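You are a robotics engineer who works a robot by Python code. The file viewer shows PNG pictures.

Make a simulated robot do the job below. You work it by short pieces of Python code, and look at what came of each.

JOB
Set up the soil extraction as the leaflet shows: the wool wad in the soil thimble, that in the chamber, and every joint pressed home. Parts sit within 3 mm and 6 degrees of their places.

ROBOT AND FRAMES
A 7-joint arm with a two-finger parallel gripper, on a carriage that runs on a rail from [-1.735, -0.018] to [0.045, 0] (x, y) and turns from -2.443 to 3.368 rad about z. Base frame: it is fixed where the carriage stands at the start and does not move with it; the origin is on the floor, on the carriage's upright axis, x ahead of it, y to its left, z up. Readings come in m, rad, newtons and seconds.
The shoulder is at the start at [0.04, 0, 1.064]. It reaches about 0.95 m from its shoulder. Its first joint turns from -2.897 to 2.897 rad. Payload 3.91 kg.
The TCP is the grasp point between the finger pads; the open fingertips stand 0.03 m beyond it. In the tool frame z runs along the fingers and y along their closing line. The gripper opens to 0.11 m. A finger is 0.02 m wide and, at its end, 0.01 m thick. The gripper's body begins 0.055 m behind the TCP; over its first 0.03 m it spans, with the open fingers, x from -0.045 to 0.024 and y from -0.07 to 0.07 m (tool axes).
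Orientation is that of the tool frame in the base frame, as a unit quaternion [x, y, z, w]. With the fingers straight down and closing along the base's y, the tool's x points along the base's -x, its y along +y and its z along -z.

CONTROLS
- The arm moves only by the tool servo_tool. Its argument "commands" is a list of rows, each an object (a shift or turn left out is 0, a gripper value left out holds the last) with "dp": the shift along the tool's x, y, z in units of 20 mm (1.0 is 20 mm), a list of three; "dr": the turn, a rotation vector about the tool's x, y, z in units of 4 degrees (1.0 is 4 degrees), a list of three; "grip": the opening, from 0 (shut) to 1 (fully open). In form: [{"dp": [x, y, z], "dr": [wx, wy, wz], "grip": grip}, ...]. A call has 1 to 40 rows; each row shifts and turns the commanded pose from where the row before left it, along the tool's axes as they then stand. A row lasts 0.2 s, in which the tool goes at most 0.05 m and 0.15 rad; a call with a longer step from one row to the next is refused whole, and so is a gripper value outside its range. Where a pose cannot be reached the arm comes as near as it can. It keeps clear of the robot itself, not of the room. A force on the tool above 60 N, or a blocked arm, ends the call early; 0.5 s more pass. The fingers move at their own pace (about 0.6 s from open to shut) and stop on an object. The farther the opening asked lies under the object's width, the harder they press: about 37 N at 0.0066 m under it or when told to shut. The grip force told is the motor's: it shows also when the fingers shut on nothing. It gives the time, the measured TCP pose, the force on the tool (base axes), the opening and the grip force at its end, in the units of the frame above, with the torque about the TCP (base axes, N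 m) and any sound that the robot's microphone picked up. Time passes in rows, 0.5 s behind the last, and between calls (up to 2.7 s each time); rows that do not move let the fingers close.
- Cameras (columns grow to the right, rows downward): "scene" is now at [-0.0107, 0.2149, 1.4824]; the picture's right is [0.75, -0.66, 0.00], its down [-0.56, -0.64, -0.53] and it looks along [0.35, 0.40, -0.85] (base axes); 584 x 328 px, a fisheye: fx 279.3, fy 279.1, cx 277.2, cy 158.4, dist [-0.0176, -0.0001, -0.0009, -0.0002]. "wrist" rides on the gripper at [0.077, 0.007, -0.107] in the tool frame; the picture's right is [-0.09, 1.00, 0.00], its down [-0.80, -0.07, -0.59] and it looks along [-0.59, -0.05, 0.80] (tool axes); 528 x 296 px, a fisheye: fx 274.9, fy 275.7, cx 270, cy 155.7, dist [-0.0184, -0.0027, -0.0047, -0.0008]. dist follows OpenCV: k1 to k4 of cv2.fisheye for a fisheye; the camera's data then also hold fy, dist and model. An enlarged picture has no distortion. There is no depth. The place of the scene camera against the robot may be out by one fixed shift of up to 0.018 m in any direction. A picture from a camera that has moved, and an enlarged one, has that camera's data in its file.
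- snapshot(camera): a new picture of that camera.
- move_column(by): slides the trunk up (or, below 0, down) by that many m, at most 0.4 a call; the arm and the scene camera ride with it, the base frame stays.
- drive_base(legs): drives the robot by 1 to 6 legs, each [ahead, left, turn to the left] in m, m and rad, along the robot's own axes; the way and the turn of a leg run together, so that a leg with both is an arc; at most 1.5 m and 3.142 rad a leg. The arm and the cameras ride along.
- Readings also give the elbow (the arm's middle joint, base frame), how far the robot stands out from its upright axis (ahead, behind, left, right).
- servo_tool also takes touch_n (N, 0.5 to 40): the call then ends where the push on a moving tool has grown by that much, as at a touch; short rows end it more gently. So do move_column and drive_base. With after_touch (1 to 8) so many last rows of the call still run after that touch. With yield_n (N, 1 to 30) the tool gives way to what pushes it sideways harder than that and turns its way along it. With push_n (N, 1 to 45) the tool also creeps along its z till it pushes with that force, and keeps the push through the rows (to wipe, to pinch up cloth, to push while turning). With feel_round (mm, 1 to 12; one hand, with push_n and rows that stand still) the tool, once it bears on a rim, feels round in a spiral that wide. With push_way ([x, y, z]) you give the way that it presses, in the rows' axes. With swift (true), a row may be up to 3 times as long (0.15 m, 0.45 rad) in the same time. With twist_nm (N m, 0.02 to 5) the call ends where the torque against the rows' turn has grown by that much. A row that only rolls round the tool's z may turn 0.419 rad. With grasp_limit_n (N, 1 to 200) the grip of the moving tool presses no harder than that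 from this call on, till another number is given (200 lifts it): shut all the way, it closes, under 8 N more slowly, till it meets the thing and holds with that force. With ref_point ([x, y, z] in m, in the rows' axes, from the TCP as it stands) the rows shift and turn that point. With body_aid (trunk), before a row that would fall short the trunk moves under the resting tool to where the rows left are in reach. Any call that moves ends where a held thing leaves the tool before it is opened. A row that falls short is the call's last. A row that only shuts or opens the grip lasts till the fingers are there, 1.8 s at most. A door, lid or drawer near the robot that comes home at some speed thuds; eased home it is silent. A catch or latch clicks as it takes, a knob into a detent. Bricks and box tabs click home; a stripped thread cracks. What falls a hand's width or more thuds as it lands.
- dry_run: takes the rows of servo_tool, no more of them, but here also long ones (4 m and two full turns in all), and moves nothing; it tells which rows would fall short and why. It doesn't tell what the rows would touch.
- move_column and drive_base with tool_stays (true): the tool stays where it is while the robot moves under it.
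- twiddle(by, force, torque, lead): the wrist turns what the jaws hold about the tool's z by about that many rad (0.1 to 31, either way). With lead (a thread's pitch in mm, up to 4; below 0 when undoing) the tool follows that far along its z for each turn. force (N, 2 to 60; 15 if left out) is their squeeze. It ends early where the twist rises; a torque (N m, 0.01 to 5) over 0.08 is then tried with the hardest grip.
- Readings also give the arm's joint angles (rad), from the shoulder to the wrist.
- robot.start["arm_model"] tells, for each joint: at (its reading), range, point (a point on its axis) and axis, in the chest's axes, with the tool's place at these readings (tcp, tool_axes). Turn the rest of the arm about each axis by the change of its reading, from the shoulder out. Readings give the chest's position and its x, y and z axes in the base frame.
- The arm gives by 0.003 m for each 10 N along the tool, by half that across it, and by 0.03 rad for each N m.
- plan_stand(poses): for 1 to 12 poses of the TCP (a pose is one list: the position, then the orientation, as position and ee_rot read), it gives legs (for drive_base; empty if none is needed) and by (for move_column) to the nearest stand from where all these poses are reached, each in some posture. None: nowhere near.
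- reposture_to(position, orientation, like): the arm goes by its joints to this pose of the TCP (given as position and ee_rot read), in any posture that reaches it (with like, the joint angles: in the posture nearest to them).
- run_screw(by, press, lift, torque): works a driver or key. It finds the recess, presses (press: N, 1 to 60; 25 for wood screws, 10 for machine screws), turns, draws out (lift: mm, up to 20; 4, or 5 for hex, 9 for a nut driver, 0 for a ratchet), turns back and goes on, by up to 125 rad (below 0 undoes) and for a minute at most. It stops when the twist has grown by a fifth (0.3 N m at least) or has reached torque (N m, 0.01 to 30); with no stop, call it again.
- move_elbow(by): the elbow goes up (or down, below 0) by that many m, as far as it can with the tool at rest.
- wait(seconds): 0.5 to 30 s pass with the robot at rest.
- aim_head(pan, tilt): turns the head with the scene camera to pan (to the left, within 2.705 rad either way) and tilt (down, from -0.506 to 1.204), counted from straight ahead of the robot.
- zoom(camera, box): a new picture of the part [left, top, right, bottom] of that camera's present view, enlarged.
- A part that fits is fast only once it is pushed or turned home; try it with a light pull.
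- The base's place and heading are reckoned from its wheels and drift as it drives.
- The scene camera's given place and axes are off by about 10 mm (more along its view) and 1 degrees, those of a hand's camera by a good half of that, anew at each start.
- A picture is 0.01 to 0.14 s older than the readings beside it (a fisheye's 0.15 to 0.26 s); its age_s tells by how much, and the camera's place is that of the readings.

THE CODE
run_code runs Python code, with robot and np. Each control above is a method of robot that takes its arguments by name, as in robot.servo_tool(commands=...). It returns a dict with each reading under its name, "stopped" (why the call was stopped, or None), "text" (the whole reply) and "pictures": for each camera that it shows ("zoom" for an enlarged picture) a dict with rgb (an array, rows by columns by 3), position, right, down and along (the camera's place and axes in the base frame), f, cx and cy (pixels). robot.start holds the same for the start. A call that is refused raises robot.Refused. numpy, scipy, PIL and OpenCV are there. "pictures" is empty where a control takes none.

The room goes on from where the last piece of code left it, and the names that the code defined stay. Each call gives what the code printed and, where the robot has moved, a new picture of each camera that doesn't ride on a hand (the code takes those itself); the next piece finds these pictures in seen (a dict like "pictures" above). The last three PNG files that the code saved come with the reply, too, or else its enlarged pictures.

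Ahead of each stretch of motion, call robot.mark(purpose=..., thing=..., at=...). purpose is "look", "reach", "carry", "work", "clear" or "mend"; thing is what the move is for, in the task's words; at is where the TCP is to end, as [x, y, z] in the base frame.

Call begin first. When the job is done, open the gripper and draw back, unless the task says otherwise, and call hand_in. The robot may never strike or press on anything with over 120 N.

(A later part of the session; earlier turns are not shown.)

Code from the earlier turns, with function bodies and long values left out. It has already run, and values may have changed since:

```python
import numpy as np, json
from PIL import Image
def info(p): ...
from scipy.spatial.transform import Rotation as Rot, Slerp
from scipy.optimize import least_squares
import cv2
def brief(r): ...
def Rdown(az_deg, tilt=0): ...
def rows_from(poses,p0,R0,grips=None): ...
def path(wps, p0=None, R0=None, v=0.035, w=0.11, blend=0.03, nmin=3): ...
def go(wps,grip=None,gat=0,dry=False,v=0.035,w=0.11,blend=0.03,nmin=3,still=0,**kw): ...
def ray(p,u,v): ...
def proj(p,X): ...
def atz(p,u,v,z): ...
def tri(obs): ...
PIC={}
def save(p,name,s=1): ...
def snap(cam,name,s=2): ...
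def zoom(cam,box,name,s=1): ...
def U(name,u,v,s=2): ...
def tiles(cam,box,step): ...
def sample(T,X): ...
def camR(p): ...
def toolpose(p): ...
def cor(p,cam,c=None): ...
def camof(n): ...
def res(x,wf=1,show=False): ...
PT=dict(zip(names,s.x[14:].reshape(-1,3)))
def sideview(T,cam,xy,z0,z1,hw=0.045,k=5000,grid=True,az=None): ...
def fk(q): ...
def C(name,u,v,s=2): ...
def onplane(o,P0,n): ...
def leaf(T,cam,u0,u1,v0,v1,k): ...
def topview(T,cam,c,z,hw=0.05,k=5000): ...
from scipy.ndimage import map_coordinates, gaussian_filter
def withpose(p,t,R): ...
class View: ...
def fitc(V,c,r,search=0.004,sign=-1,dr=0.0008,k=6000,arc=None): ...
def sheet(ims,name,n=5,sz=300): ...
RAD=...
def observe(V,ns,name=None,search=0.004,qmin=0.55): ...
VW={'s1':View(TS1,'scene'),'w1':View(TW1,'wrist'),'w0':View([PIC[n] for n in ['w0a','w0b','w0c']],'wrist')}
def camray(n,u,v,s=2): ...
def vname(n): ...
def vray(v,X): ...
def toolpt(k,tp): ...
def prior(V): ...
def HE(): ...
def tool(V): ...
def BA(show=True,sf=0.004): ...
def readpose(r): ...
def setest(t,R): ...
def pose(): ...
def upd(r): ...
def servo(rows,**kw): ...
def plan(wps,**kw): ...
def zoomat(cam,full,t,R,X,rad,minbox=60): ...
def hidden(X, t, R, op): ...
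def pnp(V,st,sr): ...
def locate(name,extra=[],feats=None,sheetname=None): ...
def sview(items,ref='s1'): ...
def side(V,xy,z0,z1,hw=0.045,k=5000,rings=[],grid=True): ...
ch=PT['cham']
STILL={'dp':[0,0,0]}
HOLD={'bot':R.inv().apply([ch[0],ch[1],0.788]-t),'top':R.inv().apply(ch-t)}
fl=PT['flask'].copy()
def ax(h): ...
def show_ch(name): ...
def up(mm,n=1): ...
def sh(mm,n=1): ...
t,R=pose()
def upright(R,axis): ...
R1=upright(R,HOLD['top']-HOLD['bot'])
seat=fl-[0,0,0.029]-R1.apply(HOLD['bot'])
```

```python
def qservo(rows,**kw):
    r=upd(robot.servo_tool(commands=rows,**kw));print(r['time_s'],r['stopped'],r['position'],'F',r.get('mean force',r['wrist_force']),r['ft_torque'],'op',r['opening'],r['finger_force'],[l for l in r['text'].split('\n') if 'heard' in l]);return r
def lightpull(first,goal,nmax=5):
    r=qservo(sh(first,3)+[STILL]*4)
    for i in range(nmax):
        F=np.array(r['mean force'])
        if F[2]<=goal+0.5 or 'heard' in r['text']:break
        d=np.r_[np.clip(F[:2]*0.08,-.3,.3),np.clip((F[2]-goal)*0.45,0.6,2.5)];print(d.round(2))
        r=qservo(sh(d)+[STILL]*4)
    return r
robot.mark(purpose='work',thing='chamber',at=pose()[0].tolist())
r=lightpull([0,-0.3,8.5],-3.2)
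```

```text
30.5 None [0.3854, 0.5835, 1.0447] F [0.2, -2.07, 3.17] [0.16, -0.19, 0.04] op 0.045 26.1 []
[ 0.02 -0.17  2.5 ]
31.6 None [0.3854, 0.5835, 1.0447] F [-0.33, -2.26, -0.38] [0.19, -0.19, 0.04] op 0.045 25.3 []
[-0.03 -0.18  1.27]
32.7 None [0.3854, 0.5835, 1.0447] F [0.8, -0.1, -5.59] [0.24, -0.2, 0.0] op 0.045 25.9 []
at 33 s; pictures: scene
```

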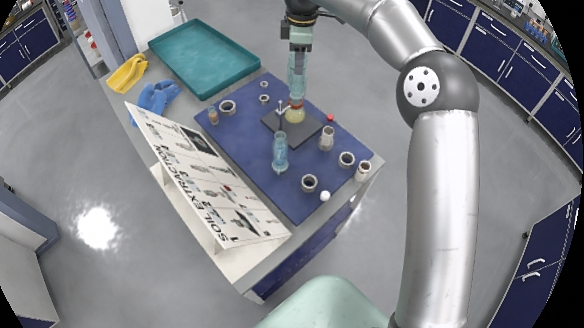

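```python
t,R=tool(VW['w9']);t=t+[0,0,0.002]
so=PT['soil'].copy();R2=Rdown(135)
robot.mark(purpose='clear',thing='chamber',at=(t+[0,0,0.055]).tolist())
r=qservo([{'grip':0.62}])
robot.mark(purpose='reach',thing='soil thimble',at=(so+[0,0,0.02]).tolist())
rows=plan([(t+[0,0,0.06],R),(np.array([0.39,0.50,1.10]),R2),(so+[0,0.008,0.11],R2),(so+[0,0,0.048],R2)],p0=t,R0=R,v=0.028,blend=0.02)
rows[8]['grip']=0.5
r=servo(rows+[STILL]*2)
V=locate('w10',[(so,0.03)],feats=['ringA','ringB','soil','wad','blank'])
save(PIC['w10'],'w10',2)
CT=fl+[0,0,0.1365]
S=sview([(fl,0.05),(fl+[0,0,.07],0.05),(CT,0.04)]+[(PT[n],0.04) for n in ['ringA','ringD','ringF','cond']]);observe(S,['ringA','ringD','ringF','cond','rod'])
c,r_,q,im=fitc(S,CT,RAD['cham']);print((c-CT)*1000,r_,q)
Image.fromarray(side(S,fl,0.85,1.08,0.05,5000)).save('a.png')
Image.fromarray(V.top(so,so[2],0.022,20000)).save('b.png')
print('inner',fitc(V,so,0.0132,0.001,sign=1)[:3])
```

```text
34.1 None [0.3854, 0.5836, 1.045] F [0.13, -0.53, -0.81] [0.0, 0.0, -0.03] op 0.0677 0.2 []
{'stopped': None, 'time_s': 38.2, 'position': [0.3918, 0.3252, 0.8948], 'ee_rot': [0.923, -0.385, 0.0, 0.0], 'wrist_force': [0.2, -0.5, -0.5], 'ft_torque': [0.0, -0.05, 0.05], 'opening': 0.0548, 'finger_force': 0.1, 'joint angles': [-0.279, 0.642, 0.592, 1.937, -0.529, 0.723, -1.164], 'trunk travel left (down, up)': [-0.509, 0.081]}
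EXTRA: ['mean force: [0.42, 0.03, 0.02]', "joints allow a turn about the tool's z of: [5.585, -2.269]"]
est [0.3932 0.3264 0.8936]
soil [-0.  0.] 15.61 0.97 | 
w10 1 cost 0.2 true [0.3934 0.3253 0.8934] shift [ 0.1 -1.1 -0.2] [-0.02 -0.    0.01]
off [ 1.2 -0.2 -1.8]
ringA [ 0.2 -0. ] 20.33 1.0 | ringD [0.2 0.1] 15.13 1.0 | ringF [0.1 0. ] 24.96 1.0 | cond [0.2 0.1] 13.58 1.0 | rod [0.3 0.1] 4.97 0.8 | 
[0.61733072 0.3246488  0.        ] 0.023496584792280877 0.4111111111111111
inner (array([0.39567162, 0.32715275, 0.84553221]), np.float64(0.013255059415068141), np.float64(0.9888888888888889))
at 38 s; pictures: scene, w10.png, a.png, b.png
```

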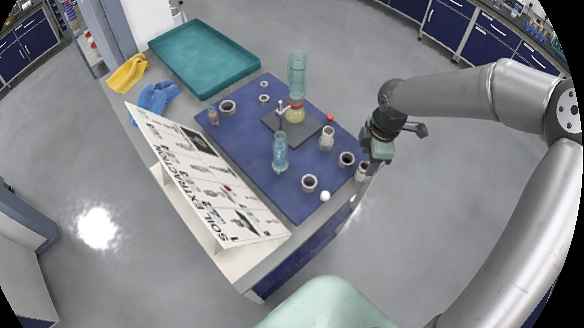

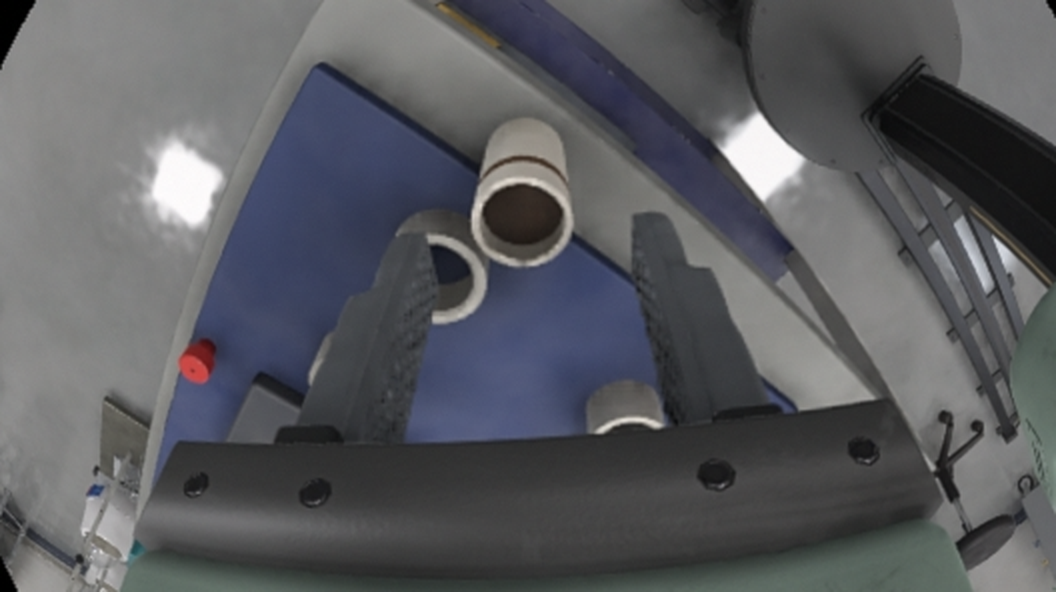

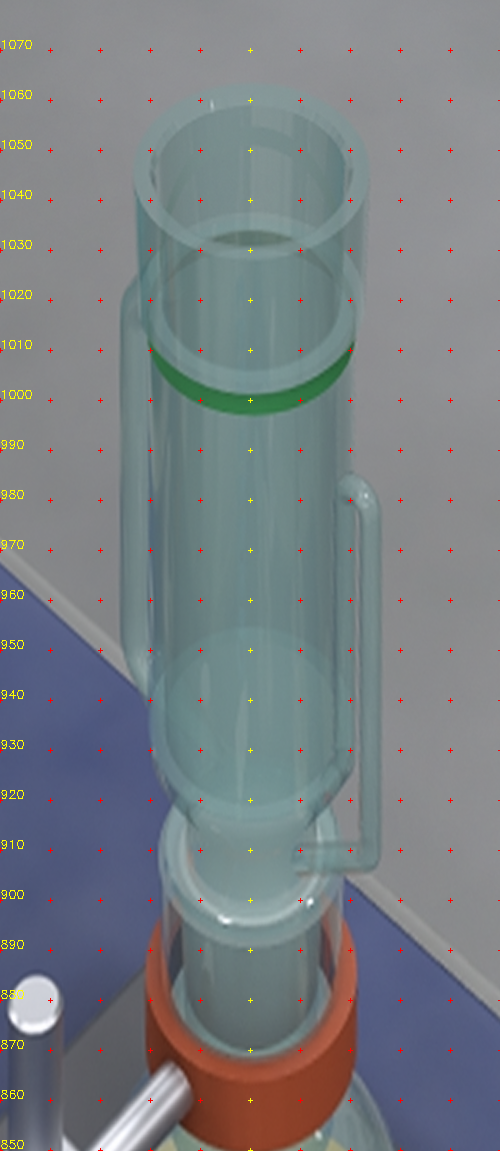

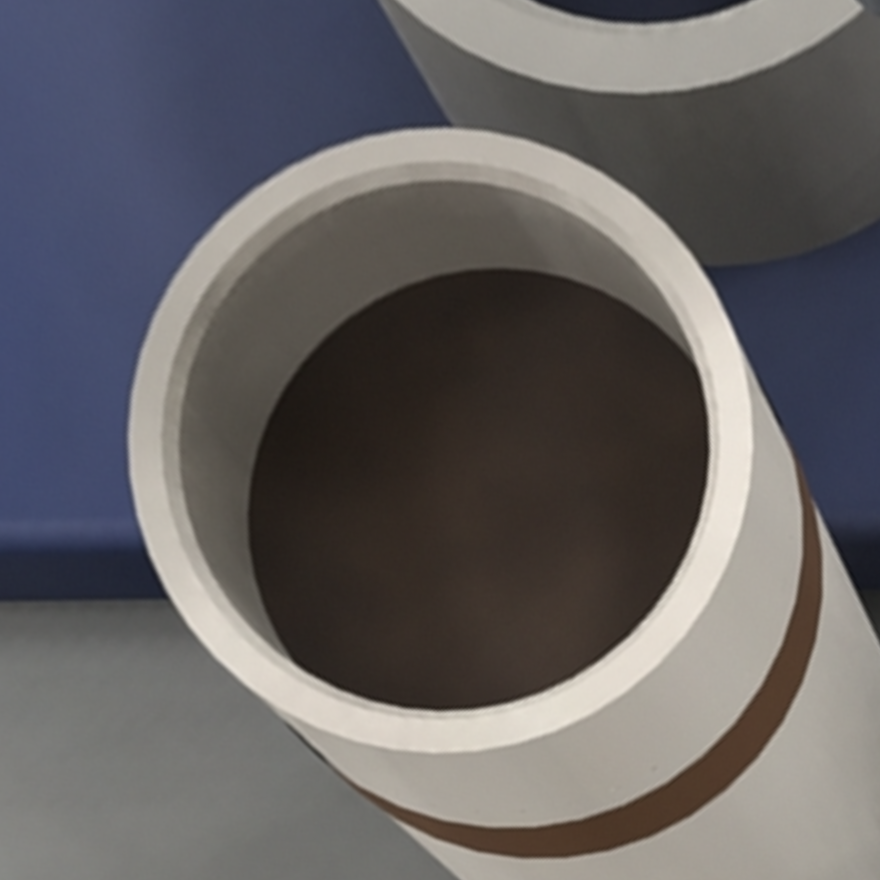

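```python
ht,hR=HE()
for u,v in [(125,130),(180,123),(245,122),(300,175),(340,245),(378,325),(478,341),(540,435),(595,545),(670,640),(800,845),(497,968)]:
    d=hR.apply(camray('fR2',u,v));X=ht+d*(0.0098-ht[0])/d[0];print('from tip %.1f thick %.1f'%((0.03-X[2])*1000,(X[1]-0.0375)*1000))
ims=[]
for v,z in [('w2',ch[2]),('w3',ch[2]),('w2',ch[2]-0.026),('w3',ch[2]-0.026)]:
    im=VW[v].top(ch,z,0.026,15000)
    for rr in [0.017,0.018,0.019,0.020,0.021]:
        for th in np.linspace(0,6.283,48):cv2.circle(im,(int(390+rr*15000*np.cos(th)),int(390+rr*15000*np.sin(th))),1,(255,0,0) if rr!=0.02 else (255,255,0),-1)
    ims.append(im)
sheet(ims,'a',2,780)
t,R=pose();print(R.inv().apply(so-t))
rg=[(so,0.0156),([so[0],so[1],0.782],0.013),([so[0],so[1],0.788],0.0156),(so-[0,0,0.01],0.01325)]
Image.fromarray(np.hstack([side(VW[v],so,0.73,0.88,0.025,7000,rg) for v in ['s1','w0','w10']]+[side(VW[v],PT['wad'],0.73,0.88,0.025,7000,[(PT['wad'],0.0101),(np.r_[PT['wad'][:2],0.788],0.0101)]) for v in ['s1','w0']])).save('b.png')
```

```text
from tip 0.1 thick 1.0
from tip -0.3 thick 4.8
from tip 0.4 thick 9.0
from tip 8.3 thick 10.6
from tip 17.5 thick 10.5
from tip 26.8 thick 10.1
from tip 29.3 thick 15.0
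from tip 38.8 thick 15.1
from tip 48.3 thick 14.4
from tip 55.8 thick 15.1
from tip 69.1 thick 15.1
from tip 74.6 thick 0.9
[-1.03196736e-05 -3.00329230e-03  4.78613120e-02]
at 38 s; pictures: a.png, b.png
```

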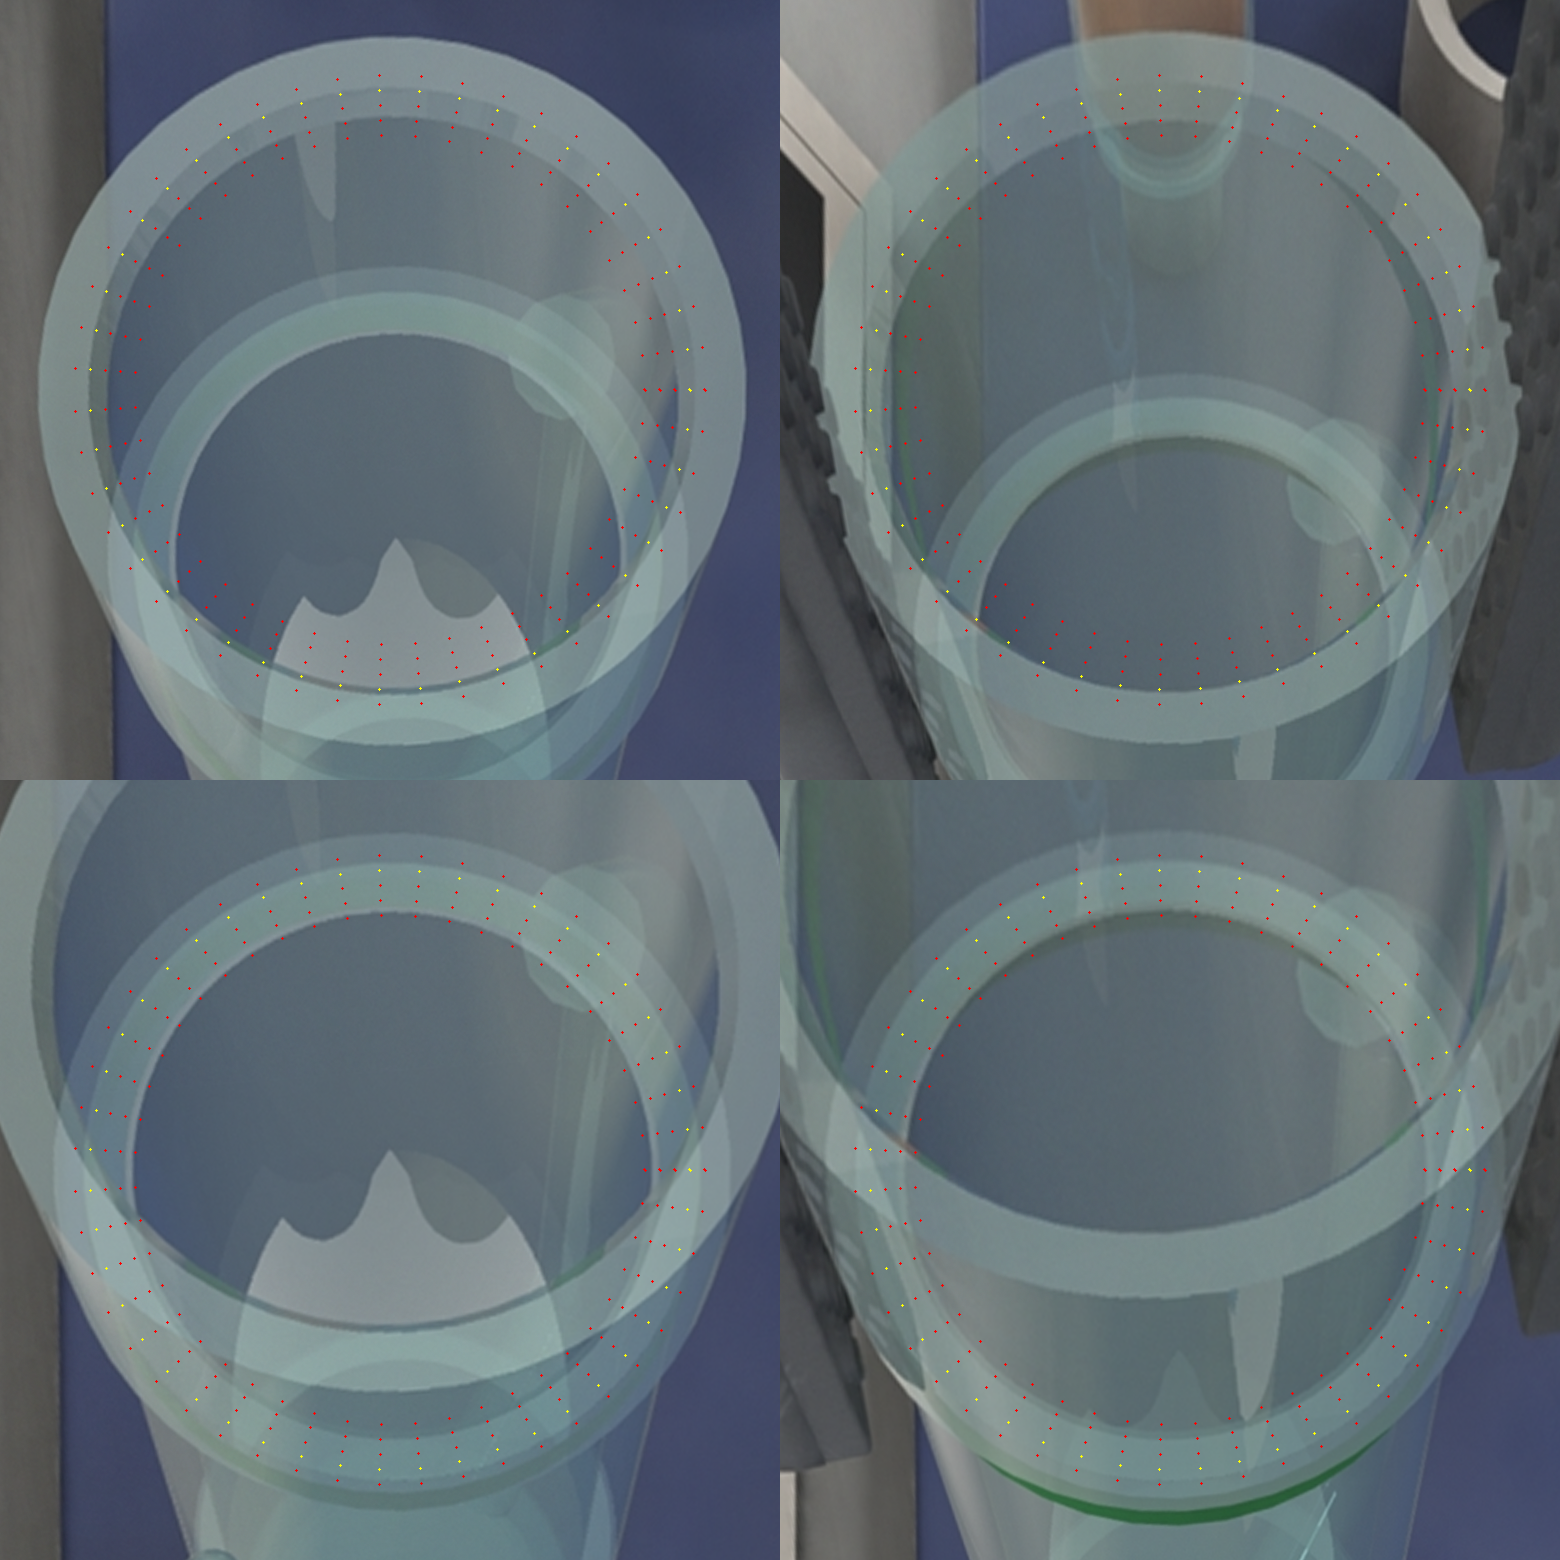

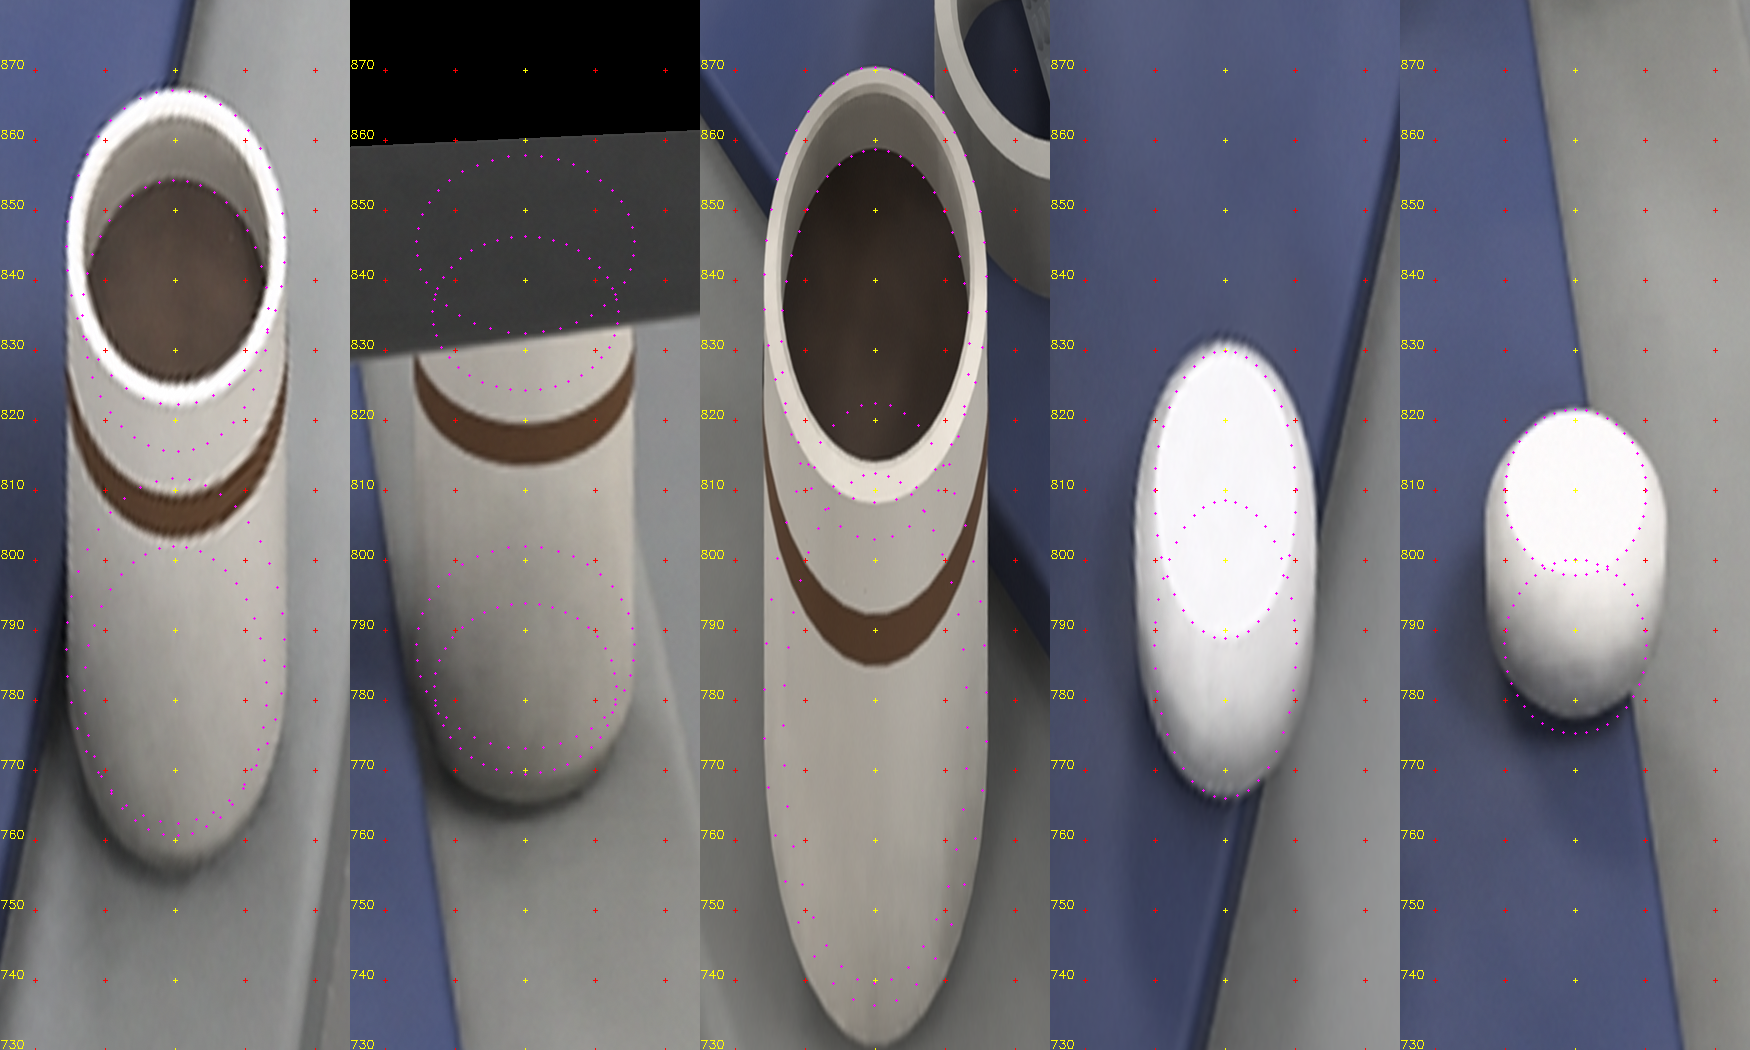

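```python
tg=so+[0,0,0.020]
robot.mark(purpose='reach',thing='soil thimble',at=tg.tolist())
r=servo(plan([(tg,R2)],v=0.012)+[STILL,{'grip':0.0},STILL],grasp_limit_n=10)
full=snap('wrist','w11',2)
t,R=pose();V=View([zoomat('wrist',full,t+R.apply(ht),R*hR,so-[0,0,0.02],0.04)],'wrist');V.t=t+R.apply(ht);V.R=R*hR
c,r_,q,im=fitc(V,so,RAD['soil']);c=V.t+(c-V.t)*RAD['soil']/r_;print('in tool',R.inv().apply(c-t),q)
HOLD={'top':R.inv().apply(c-t),'bot':R.inv().apply(c-[0,0,0.0675]-t)}
Image.fromarray(side(V,c,0.72,0.88,0.025,7000,[(c,0.0156),(c-[0,0,0.0675],0.0135)])).save('a.png')
```

```text
{'stopped': None, 'time_s': 41.6, 'position': [0.3958, 0.3256, 0.8667], 'ee_rot': [0.924, -0.381, -0.001, 0.002], 'wrist_force': [-0.7, 0.0, 0.0], 'ft_torque': [0.0, 0.01, -0.01], 'opening': 0.0297, 'finger_force': 7.6, 'joint angles': [-0.305, 0.696, 0.553, 1.934, -0.571, 0.677, -1.145], 'trunk travel left (down, up)': [-0.509, 0.081]}
EXTRA: ['mean force: [0.04, 0.2, 0.13]', "joints allow a turn about the tool's z of: [5.585, -2.269]"]
est [0.3969 0.325  0.8654]
in tool [-1.47206107e-03  9.69579062e-05  2.01531182e-02] 0.9555555555555556
at 42 s; pictures: scene, w11.png, a.png
```

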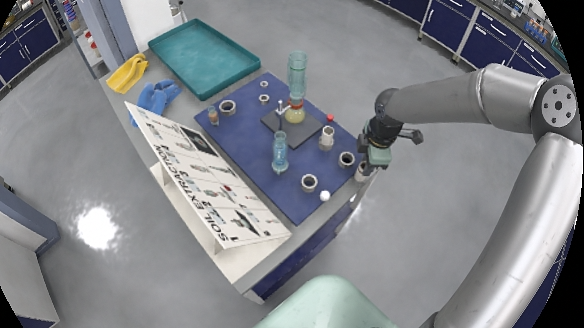

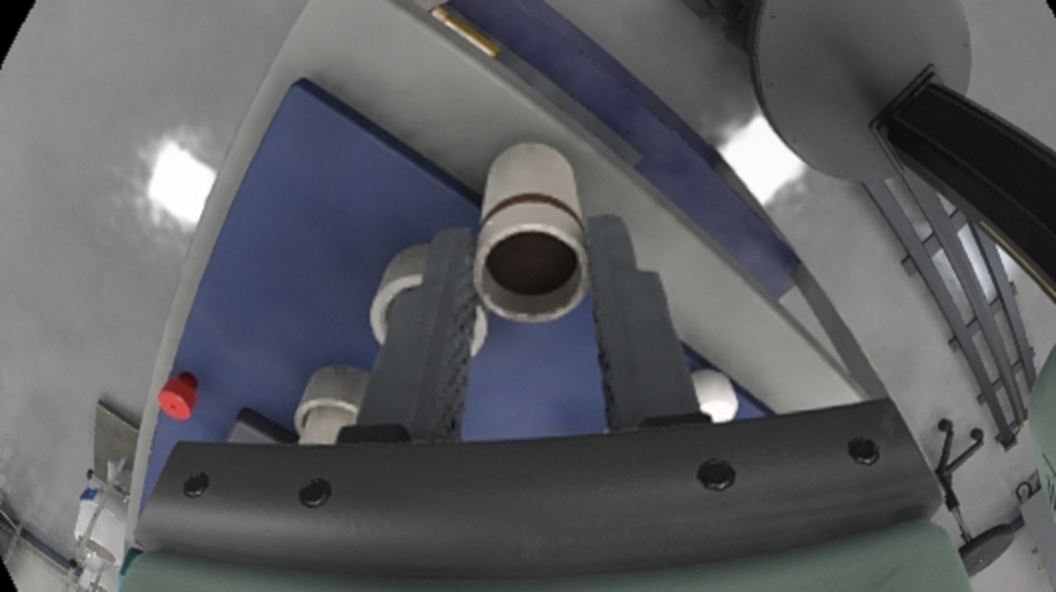

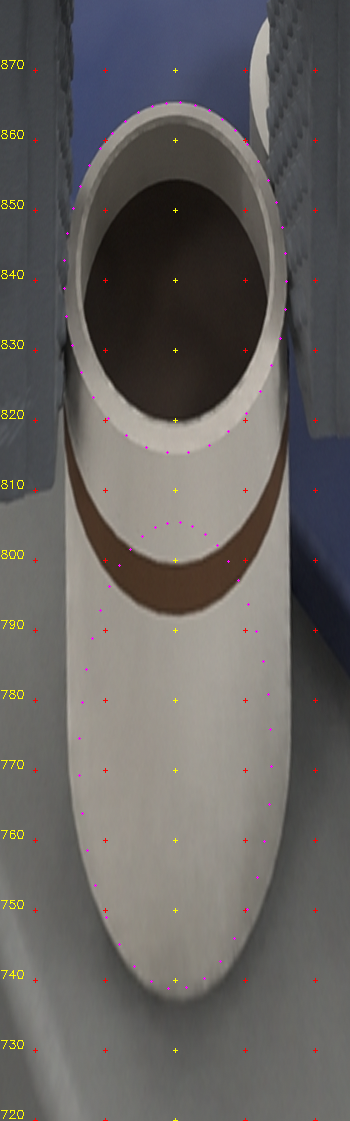

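```python
R3=upright(R,HOLD['top']-HOLD['bot']);tg=CT+[0,0,0.008]-R3.apply(HOLD['bot'])
robot.mark(purpose='carry',thing='soil thimble',at=(tg-[0,0,0.064]).tolist())
r=upd(robot.move_column(by=0.078));brief(r);print(r['chest position'],pose()[0])
t,R=pose()
rows=plan([(np.array([0.393,0.37,1.10]),R3),(np.array([0.389,0.48,1.16]),R3),(tg+[0,0,0.016],R3),(tg,R3)],v=0.025,blend=0.05)
print(len(rows),robot.dry_run(commands=rows)['text'])
r=servo(rows+[STILL])
robot.mark(purpose='look',thing='chamber',at=tg.tolist())
r=upd(robot.aim_head(pan=0.82,tilt=0.80));brief(r)
V=locate('w12',[(CT,0.04),(CT+[0,0,0.06],0.035)],feats=['ringA','ringD','ringE','ringF','rod','cond','dry','wad'])
save(PIC['w12'],'w12',2)
full=snap('scene','s12',0);print(info(full))
```

```text
{'stopped': None, 'time_s': 43.1, 'position': [0.3961, 0.3254, 0.9447], 'ee_rot': [0.924, -0.381, -0.001, 0.002], 'wrist_force': [0.1, -0.7, -0.9], 'ft_torque': [-0.04, -0.02, -0.01], 'opening': 0.0297, 'finger_force': 7.6, 'joint angles': [-0.295, 0.703, 0.569, 1.932, -0.588, 0.681, -1.131], 'trunk travel left (down, up)': [-0.587, 0.003]}
[-0.0013, -0.0004, 1.1412] [0.39704881 0.32554231 0.9431983 ]
19 every row is in reach
{'stopped': None, 'time_s': 47.6, 'position': [0.3818, 0.5865, 1.1443], 'ee_rot': [0.924, -0.381, -0.001, 0.002], 'wrist_force': [-0.3, -0.7, -0.8], 'ft_torque': [0.01, 0.0, 0.0], 'opening': 0.0297, 'finger_force': 7.4, 'joint angles': [-0.799, 0.946, 0.644, 0.806, -0.508, 1.511, -1.11], 'trunk travel left (down, up)': [-0.587, 0.003]}
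EXTRA: ["joints allow a turn about the tool's z of: [4.363, -1.92]"]
est [0.3834 0.5859 1.1427]
{'stopped': None, 'time_s': 48.8, 'position': [0.3819, 0.5864, 1.1445], 'ee_rot': [0.924, -0.381, -0.001, 0.002], 'wrist_force': [0.1, -0.4, -0.4], 'ft_torque': [-0.01, -0.01, -0.03], 'opening': 0.0297, 'finger_force': 8.1, 'joint angles': [-0.799, 0.946, 0.644, 0.806, -0.508, 1.511, -1.11], 'trunk travel left (down, up)': [-0.587, 0.003]}
ringA [-0. -0.] 20.32 1.0 | ringD [-0. -0.] 15.14 1.0 | ringE [-0.  0.] 12.73 1.0 | ringF [ 0.3 -1.2] 25.0 0 | rod [ 0.1 -0.1] 4.89 0.89 | cond [-0.   0.2] 13.55 0.47 | dry [ 0.3 -0. ] 10.9 0.47 | 
w12 4 cost 1.8 true [0.3823 0.5876 1.144 ] shift [-1.1  1.8  1.1] [ 0.06 -0.13 -0.03]
off [ 0.1  1.6 -0.7]
{'position': [0.0033, 0.2258, 1.5806], 'right': [0.7309, -0.6825, 0.0], 'down': [-0.4901, -0.5248, -0.696], 'along': [0.475, 0.5087, -0.7181], 'f': 279.3, 'cx': 277.2, 'cy': 158.4, 'fy': 279.1, 'dist': [-0.0176, -0.0001, -0.0009, -0.0002], 'model': 'fisheye', 'age_s': 0.219, 'tcp': (array([0.38231851, 0.58764046, 1.14397066]), Rotation.from_matrix(array([[ 7.08511017e-01, -7.05699405e-01, -6.98116409e-04],
                            [-7.05699406e-01, -7.08509347e-01, -1.68918256e-03],
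                            [ 6.97433124e-04,  1.68946479e-03, -9.99998330e-01]])))}
at 49 s; pictures: scene, w12.png
```

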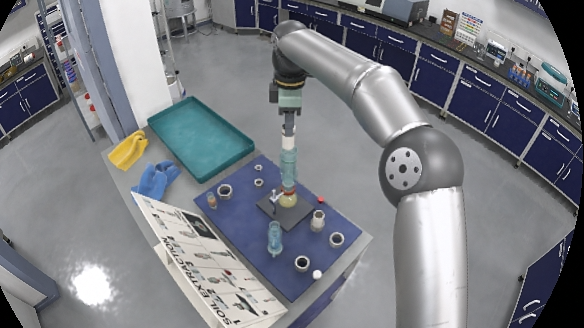

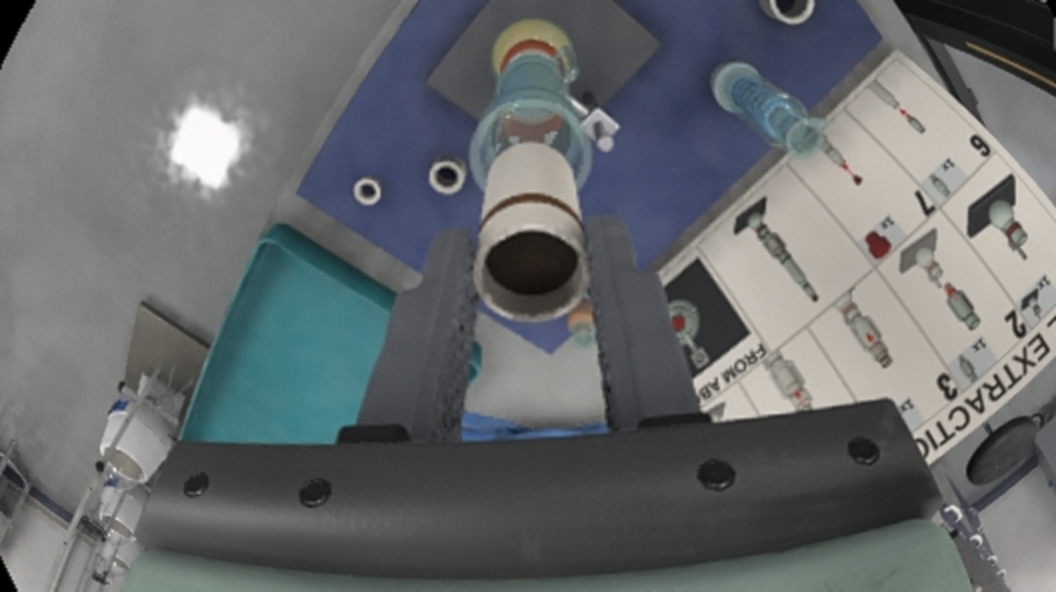

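```python
import io,contextlib
def fitc(V,c,r,search=0.004,sign=-1,dr=0.0008,k=6000,arc=None,wts=(.3,.6,.1)):
    hw=r+search+0.004;im=V.top(c,c[2],hw,k);g=gaussian_filter(im.astype(float)@np.array(wts),1.2)
    th=np.linspace(0,2*np.pi,90,endpoint=False) if arc is None else np.radians(np.linspace(arc[0],arc[1],90))
    cs,sn=np.cos(th),np.sin(th)
    def S(x,y): return map_coordinates(g,[(hw-y)*k,(hw+x)*k],order=1,mode='nearest')
    def Gd(x,y,rr):
        d=S(x+(rr+.0003)*cs,y+(rr+.0003)*sn)-S(x+(rr-.0003)*cs,y+(rr-.0003)*sn)
        return abs(d) if sign==0 else sign*d
    a=np.arange(-search,search+1e-9,0.0003);xx,yy,rr=np.meshgrid(a,a,r+np.linspace(-dr,dr,5),indexing='ij')
    sc=np.tanh(Gd(xx[...,None],yy[...,None],rr[...,None])/15).mean(-1);i=np.unravel_index(sc.argmax(),sc.shape);x=np.array([xx[i],yy[i],rr[i]])
    for it in range(2):
        d=np.linspace(-.0006,.0006,41);gg=Gd(x[0],x[1],(x[2]+d)[:,None]);j=gg.argmax(0);ok=(j>0)&(j<40)&(gg.max(0)>3)
        if ok.sum()<10:break
        px=(x[0]+(x[2]+d[j])*cs)[ok];py=(x[1]+(x[2]+d[j])*sn)[ok]
        s=least_squares(lambda v:np.hypot(px-v[0],py-v[1])-v[2],x,loss='cauchy',f_scale=0.00012,x_scale=0.001,gtol=1e-15);x=s.x
    q=(abs(s.fun)<0.00025).sum()/90 if ok.sum()>=10 else 0
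    for t in th[::3]: cv2.circle(im,(int(round((hw+x[0]+x[2]*np.cos(t))*k)),int(round((hw-x[1]-x[2]*np.sin(t))*k))),1,(255,0,0),-1)
    return np.array([c[0]+x[0],c[1]+x[1],c[2]]),x[2],q,im
GL=(-1.6,2.4,-0.6)
o=VW['s1'];cR=camR(full)*o.nom[1].inv()*o.R;ct=full['position']+(o.t-o.nom[0])
ns=['ringA','ringB','ringD','ringE','ringF','blank','cond','wad','dry','rod']
S=View([zoomat('scene',full,ct,cR,PT[n],0.05) for n in ns]+[zoomat('scene',full,ct,cR,CT+[0,0,z],0.05) for z in (-.1,0,.1)],'scene');S.t=S.t0=ct;S.R=S.R0=cR
observe(S,ns[:6],None,0.012);pnp(S,0.01,0.01);observe(S,ns,None,0.003);pnp(S,0.01,0.01);observe(S,ns,None,0.0012);print(pnp(S,0.01,0.01),S.t-ct);VW['s12']=S
t,R=pose()
c,r_,q,im0=fitc(V,t+R.apply(HOLD['top']),RAD['soil']);c=V.t+(c-V.t)*RAD['soil']/r_;print('thimble in tool',R.inv().apply(c-t),q)
c1,r1,q1,im1=fitc(V,CT,RAD['cham'],0.002,arc=(180,450),wts=GL);c2,r2,q2,im2=fitc(S,CT,RAD['cham'],0.002,wts=GL,arc=(90,360));print((c1-CT)*1000,r1,q1,(c2-CT)*1000,r2,q2)
b=t+R.apply(HOLD['bot']);print('bot-CT',(b-CT)*1000,'top-CT',(c-CT)*1000)
rg=[(c,0.0156),(b,0.0135),(CT,0.0236)]
Image.fromarray(np.hstack([side(V,CT,0.98,1.14,0.035,7000,rg),side(S,CT,0.98,1.14,0.035,7000,rg)])).save('a.png');sheet([im0,im1,im2],'b',3,400)
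```

```text
ringA [-2.3 -2.9] 20.3 0.99 | ringB [-2.2 -2.9] 21.61 1.0 | ringD [-2.1 -3. ] 15.13 1.0 | ringE [-2.1 -3. ] 12.7 1.0 | ringF [-2.1 -3. ] 24.93 1.0 | blank [-2.3 -3. ] 15.59 0.97 | 
ringA [-0.1  0. ] 20.31 0.99 | ringB [ 0.1 -0. ] 21.62 1.0 | ringD [0. 0.] 15.13 1.0 | ringE [-0.  0.] 12.7 1.0 | ringF [ 0. -0.] 24.93 1.0 | blank [ 0. -0.] 15.6 0.97 | cond [-0.  0.] 13.59 0.99 | wad [-0.1  0.1] 10.09 0.94 | dry [0. 0.] 11.08 0.97 | rod [-0. -0.] 4.91 0.79 | 
ringA [-0.  0.] 20.31 0.99 | ringB [ 0.1 -0. ] 21.62 1.0 | ringD [-0. -0.] 15.13 1.0 | ringE [-0.  0.] 12.7 1.0 | ringF [ 0. -0.] 24.93 1.0 | blank [ 0.  -0.1] 15.61 0.98 | cond [0. 0.] 13.58 0.99 | wad [-0.1  0. ] 10.09 0.94 | dry [0. 0.] 11.08 0.96 | rod [-0. -0.] 4.91 0.8 | 
1.4277660217997106 [0.00253857 0.00301265 0.000704  ]
thimble in tool [-0.00142095  0.00010383  0.02020306] 0.7
[-0.44994096  0.25714618  0.        ] 0.023727016236377914 0.9 [0.29064126 0.18831186 0.        ] 0.02363970032578738 0.6333333333333333
bot-CT [-3.55871715  2.98828635 10.38810885] top-CT [-3.66793276  2.80936592 77.83793113]
at 49 s; pictures: a.png, b.png
```

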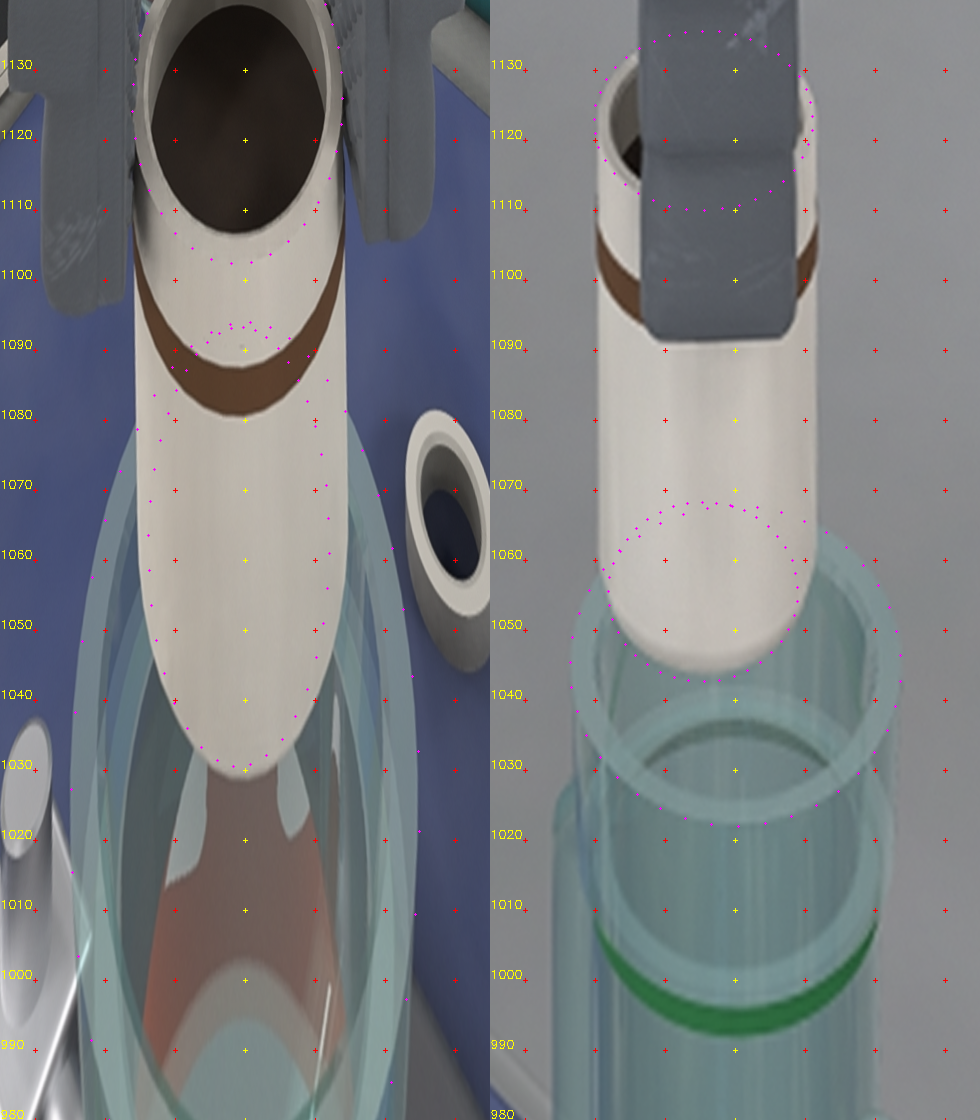

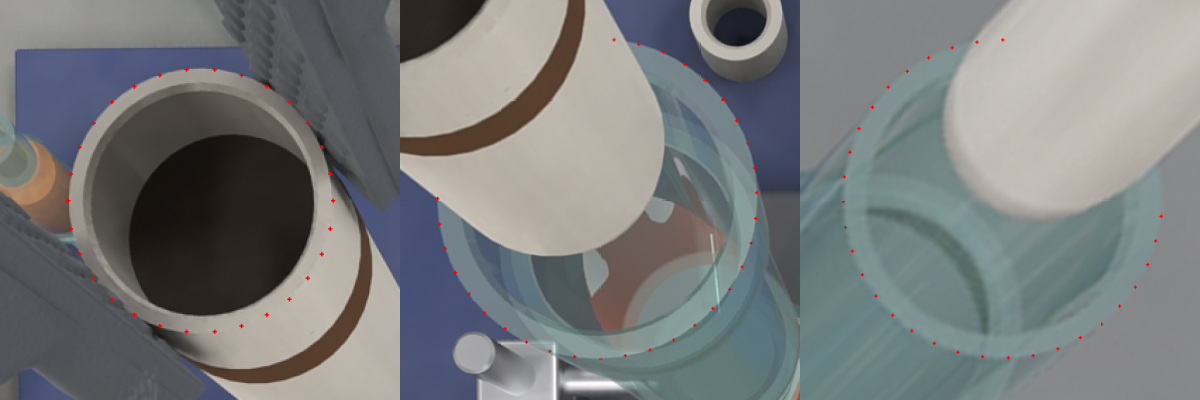

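```python
t,R=pose();d=np.array([0.0031,-0.0024,0])
robot.mark(purpose='carry',thing='soil thimble',at=(t+d-[0,0,0.066]).tolist())
r=servo(plan([(t+d-[0,0,0.007],R),(t+d-[0,0,0.066],R)],v=0.005,blend=0.003)+[STILL]*2,touch_n=2.5)
V=locate('w13',[(CT,0.04),(CT-[0,0,0.06],0.035)],feats=['ringA','ringD','ringE','ringF','rod'])
t,R=pose()
c,r_,q,im0=fitc(V,t+R.apply(HOLD['top']),RAD['soil']);c=V.t+(c-V.t)*RAD['soil']/r_;print('thimble in tool',R.inv().apply(c-t),q)
b=t+R.apply(HOLD['bot']);print('bot-CT',(b-CT)*1000,'top-CT',(c-CT)*1000)
S=sview([(CT,0.05),(CT-[0,0,0.09],0.05)],'s12')
rg=[(c,0.0156),(b,0.0135),(CT,0.0236)]
Image.fromarray(np.hstack([side(V,CT,0.92,1.08,0.035,7000,rg),side(S,CT,0.92,1.08,0.035,7000,rg)])).save('a.png')
```

```text
{'stopped': None, 'time_s': 52.5, 'position': [0.3847, 0.583, 1.078], 'ee_rot': [0.924, -0.381, -0.001, 0.002], 'wrist_force': [0.1, 0.8, -1.0], 'ft_torque': [-0.01, -0.04, 0.0], 'opening': 0.0297, 'finger_force': 8.0, 'joint angles': [-0.766, 0.976, 0.625, 0.948, -0.518, 1.354, -1.084], 'trunk travel left (down, up)': [-0.587, 0.003]}
EXTRA: ['mean force: [0.05, 0.28, -0.48]', "joints allow a turn about the tool's z of: [4.538, -2.094]"]
est [0.3854 0.5845 1.0771]
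ringA [-0.1 -0.1] 20.33 1.0 | ringD [-0.1 -0. ] 15.13 0.86 | ringE [-0.1  0.1] 12.74 1.0 | ringF [0.1 0. ] 24.96 0.76 | rod [ 0.1 -0. ] 4.94 0.93 | 
w13 5 cost 1.4 true [0.3858 0.5847 1.0771] shift [0.5 0.2 0. ] [ 0.09 -0.14 -0.04]
off [ 0.5  1.8 -0.7]
thimble in tool [-0.001296    0.00014446  0.01993168] 0.7555555555555555
bot-CT [ -0.06078505   0.10044904 -56.45055415] top-CT [-0.11555152 -0.21799178 11.2706958 ]
at 53 s; pictures: scene, a.png
```

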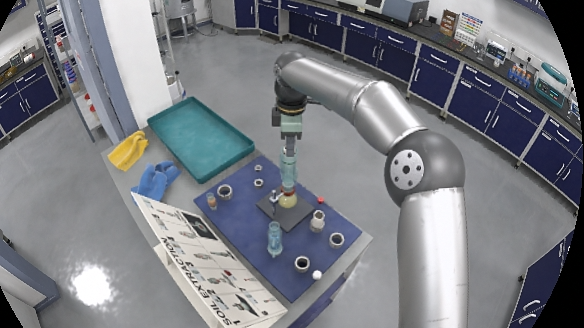

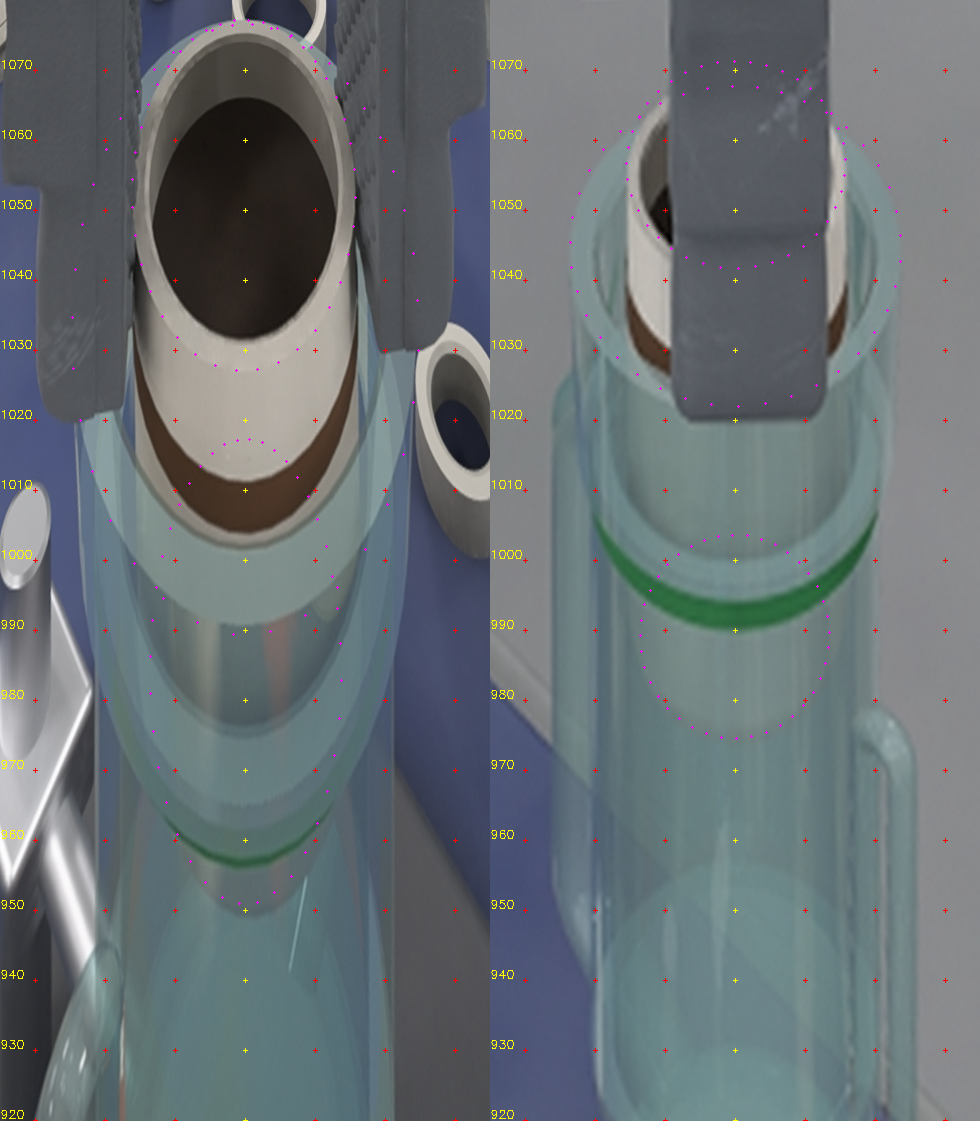

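```python
robot.mark(purpose='clear',thing='soil thimble',at=t.tolist())
r=qservo([{'grip':0.40},STILL])
V=locate('w14',[(CT,0.04),(CT-[0,0,0.06],0.035)],feats=['ringA','ringD','ringE','ringF','rod'])
S=sview([(CT,0.05),(CT-[0,0,0.09],0.05)],'s12')
c=CT-[0,0,0.043];rg=[(c,0.0156),(c-[0,0,0.0675],0.0135),(CT,0.0236)]
def enh(im,g=2.2): m=im.reshape(-1,3).mean(0);return np.clip((im-m)*g+128,0,255).astype(np.uint8)
Image.fromarray(np.hstack([enh(side(V,CT,0.90,1.06,0.035,7000,rg)),enh(side(S,CT,0.90,1.06,0.035,7000,rg))])).save('a.png')
```

```text
53.3 None [0.3847, 0.583, 1.0781] F [-0.18, -0.22, 0.08] [-0.02, 0.03, 0.01] op 0.044 0.0 []
ringA [-0.  -0.1] 20.32 1.0 | ringD [-0.1 -0. ] 15.13 0.83 | ringE [-0.1  0.1] 12.73 1.0 | ringF [0.1 0. ] 24.95 0.99 | rod [ 0.1 -0. ] 4.94 0.92 | 
w14 5 cost 1.5 true [0.3858 0.5848 1.0772] shift [ 0.  0. -0.] [ 0.09 -0.13 -0.04]
off [ 0.6  1.9 -0.7]
at 53 s; pictures: scene, a.png
```

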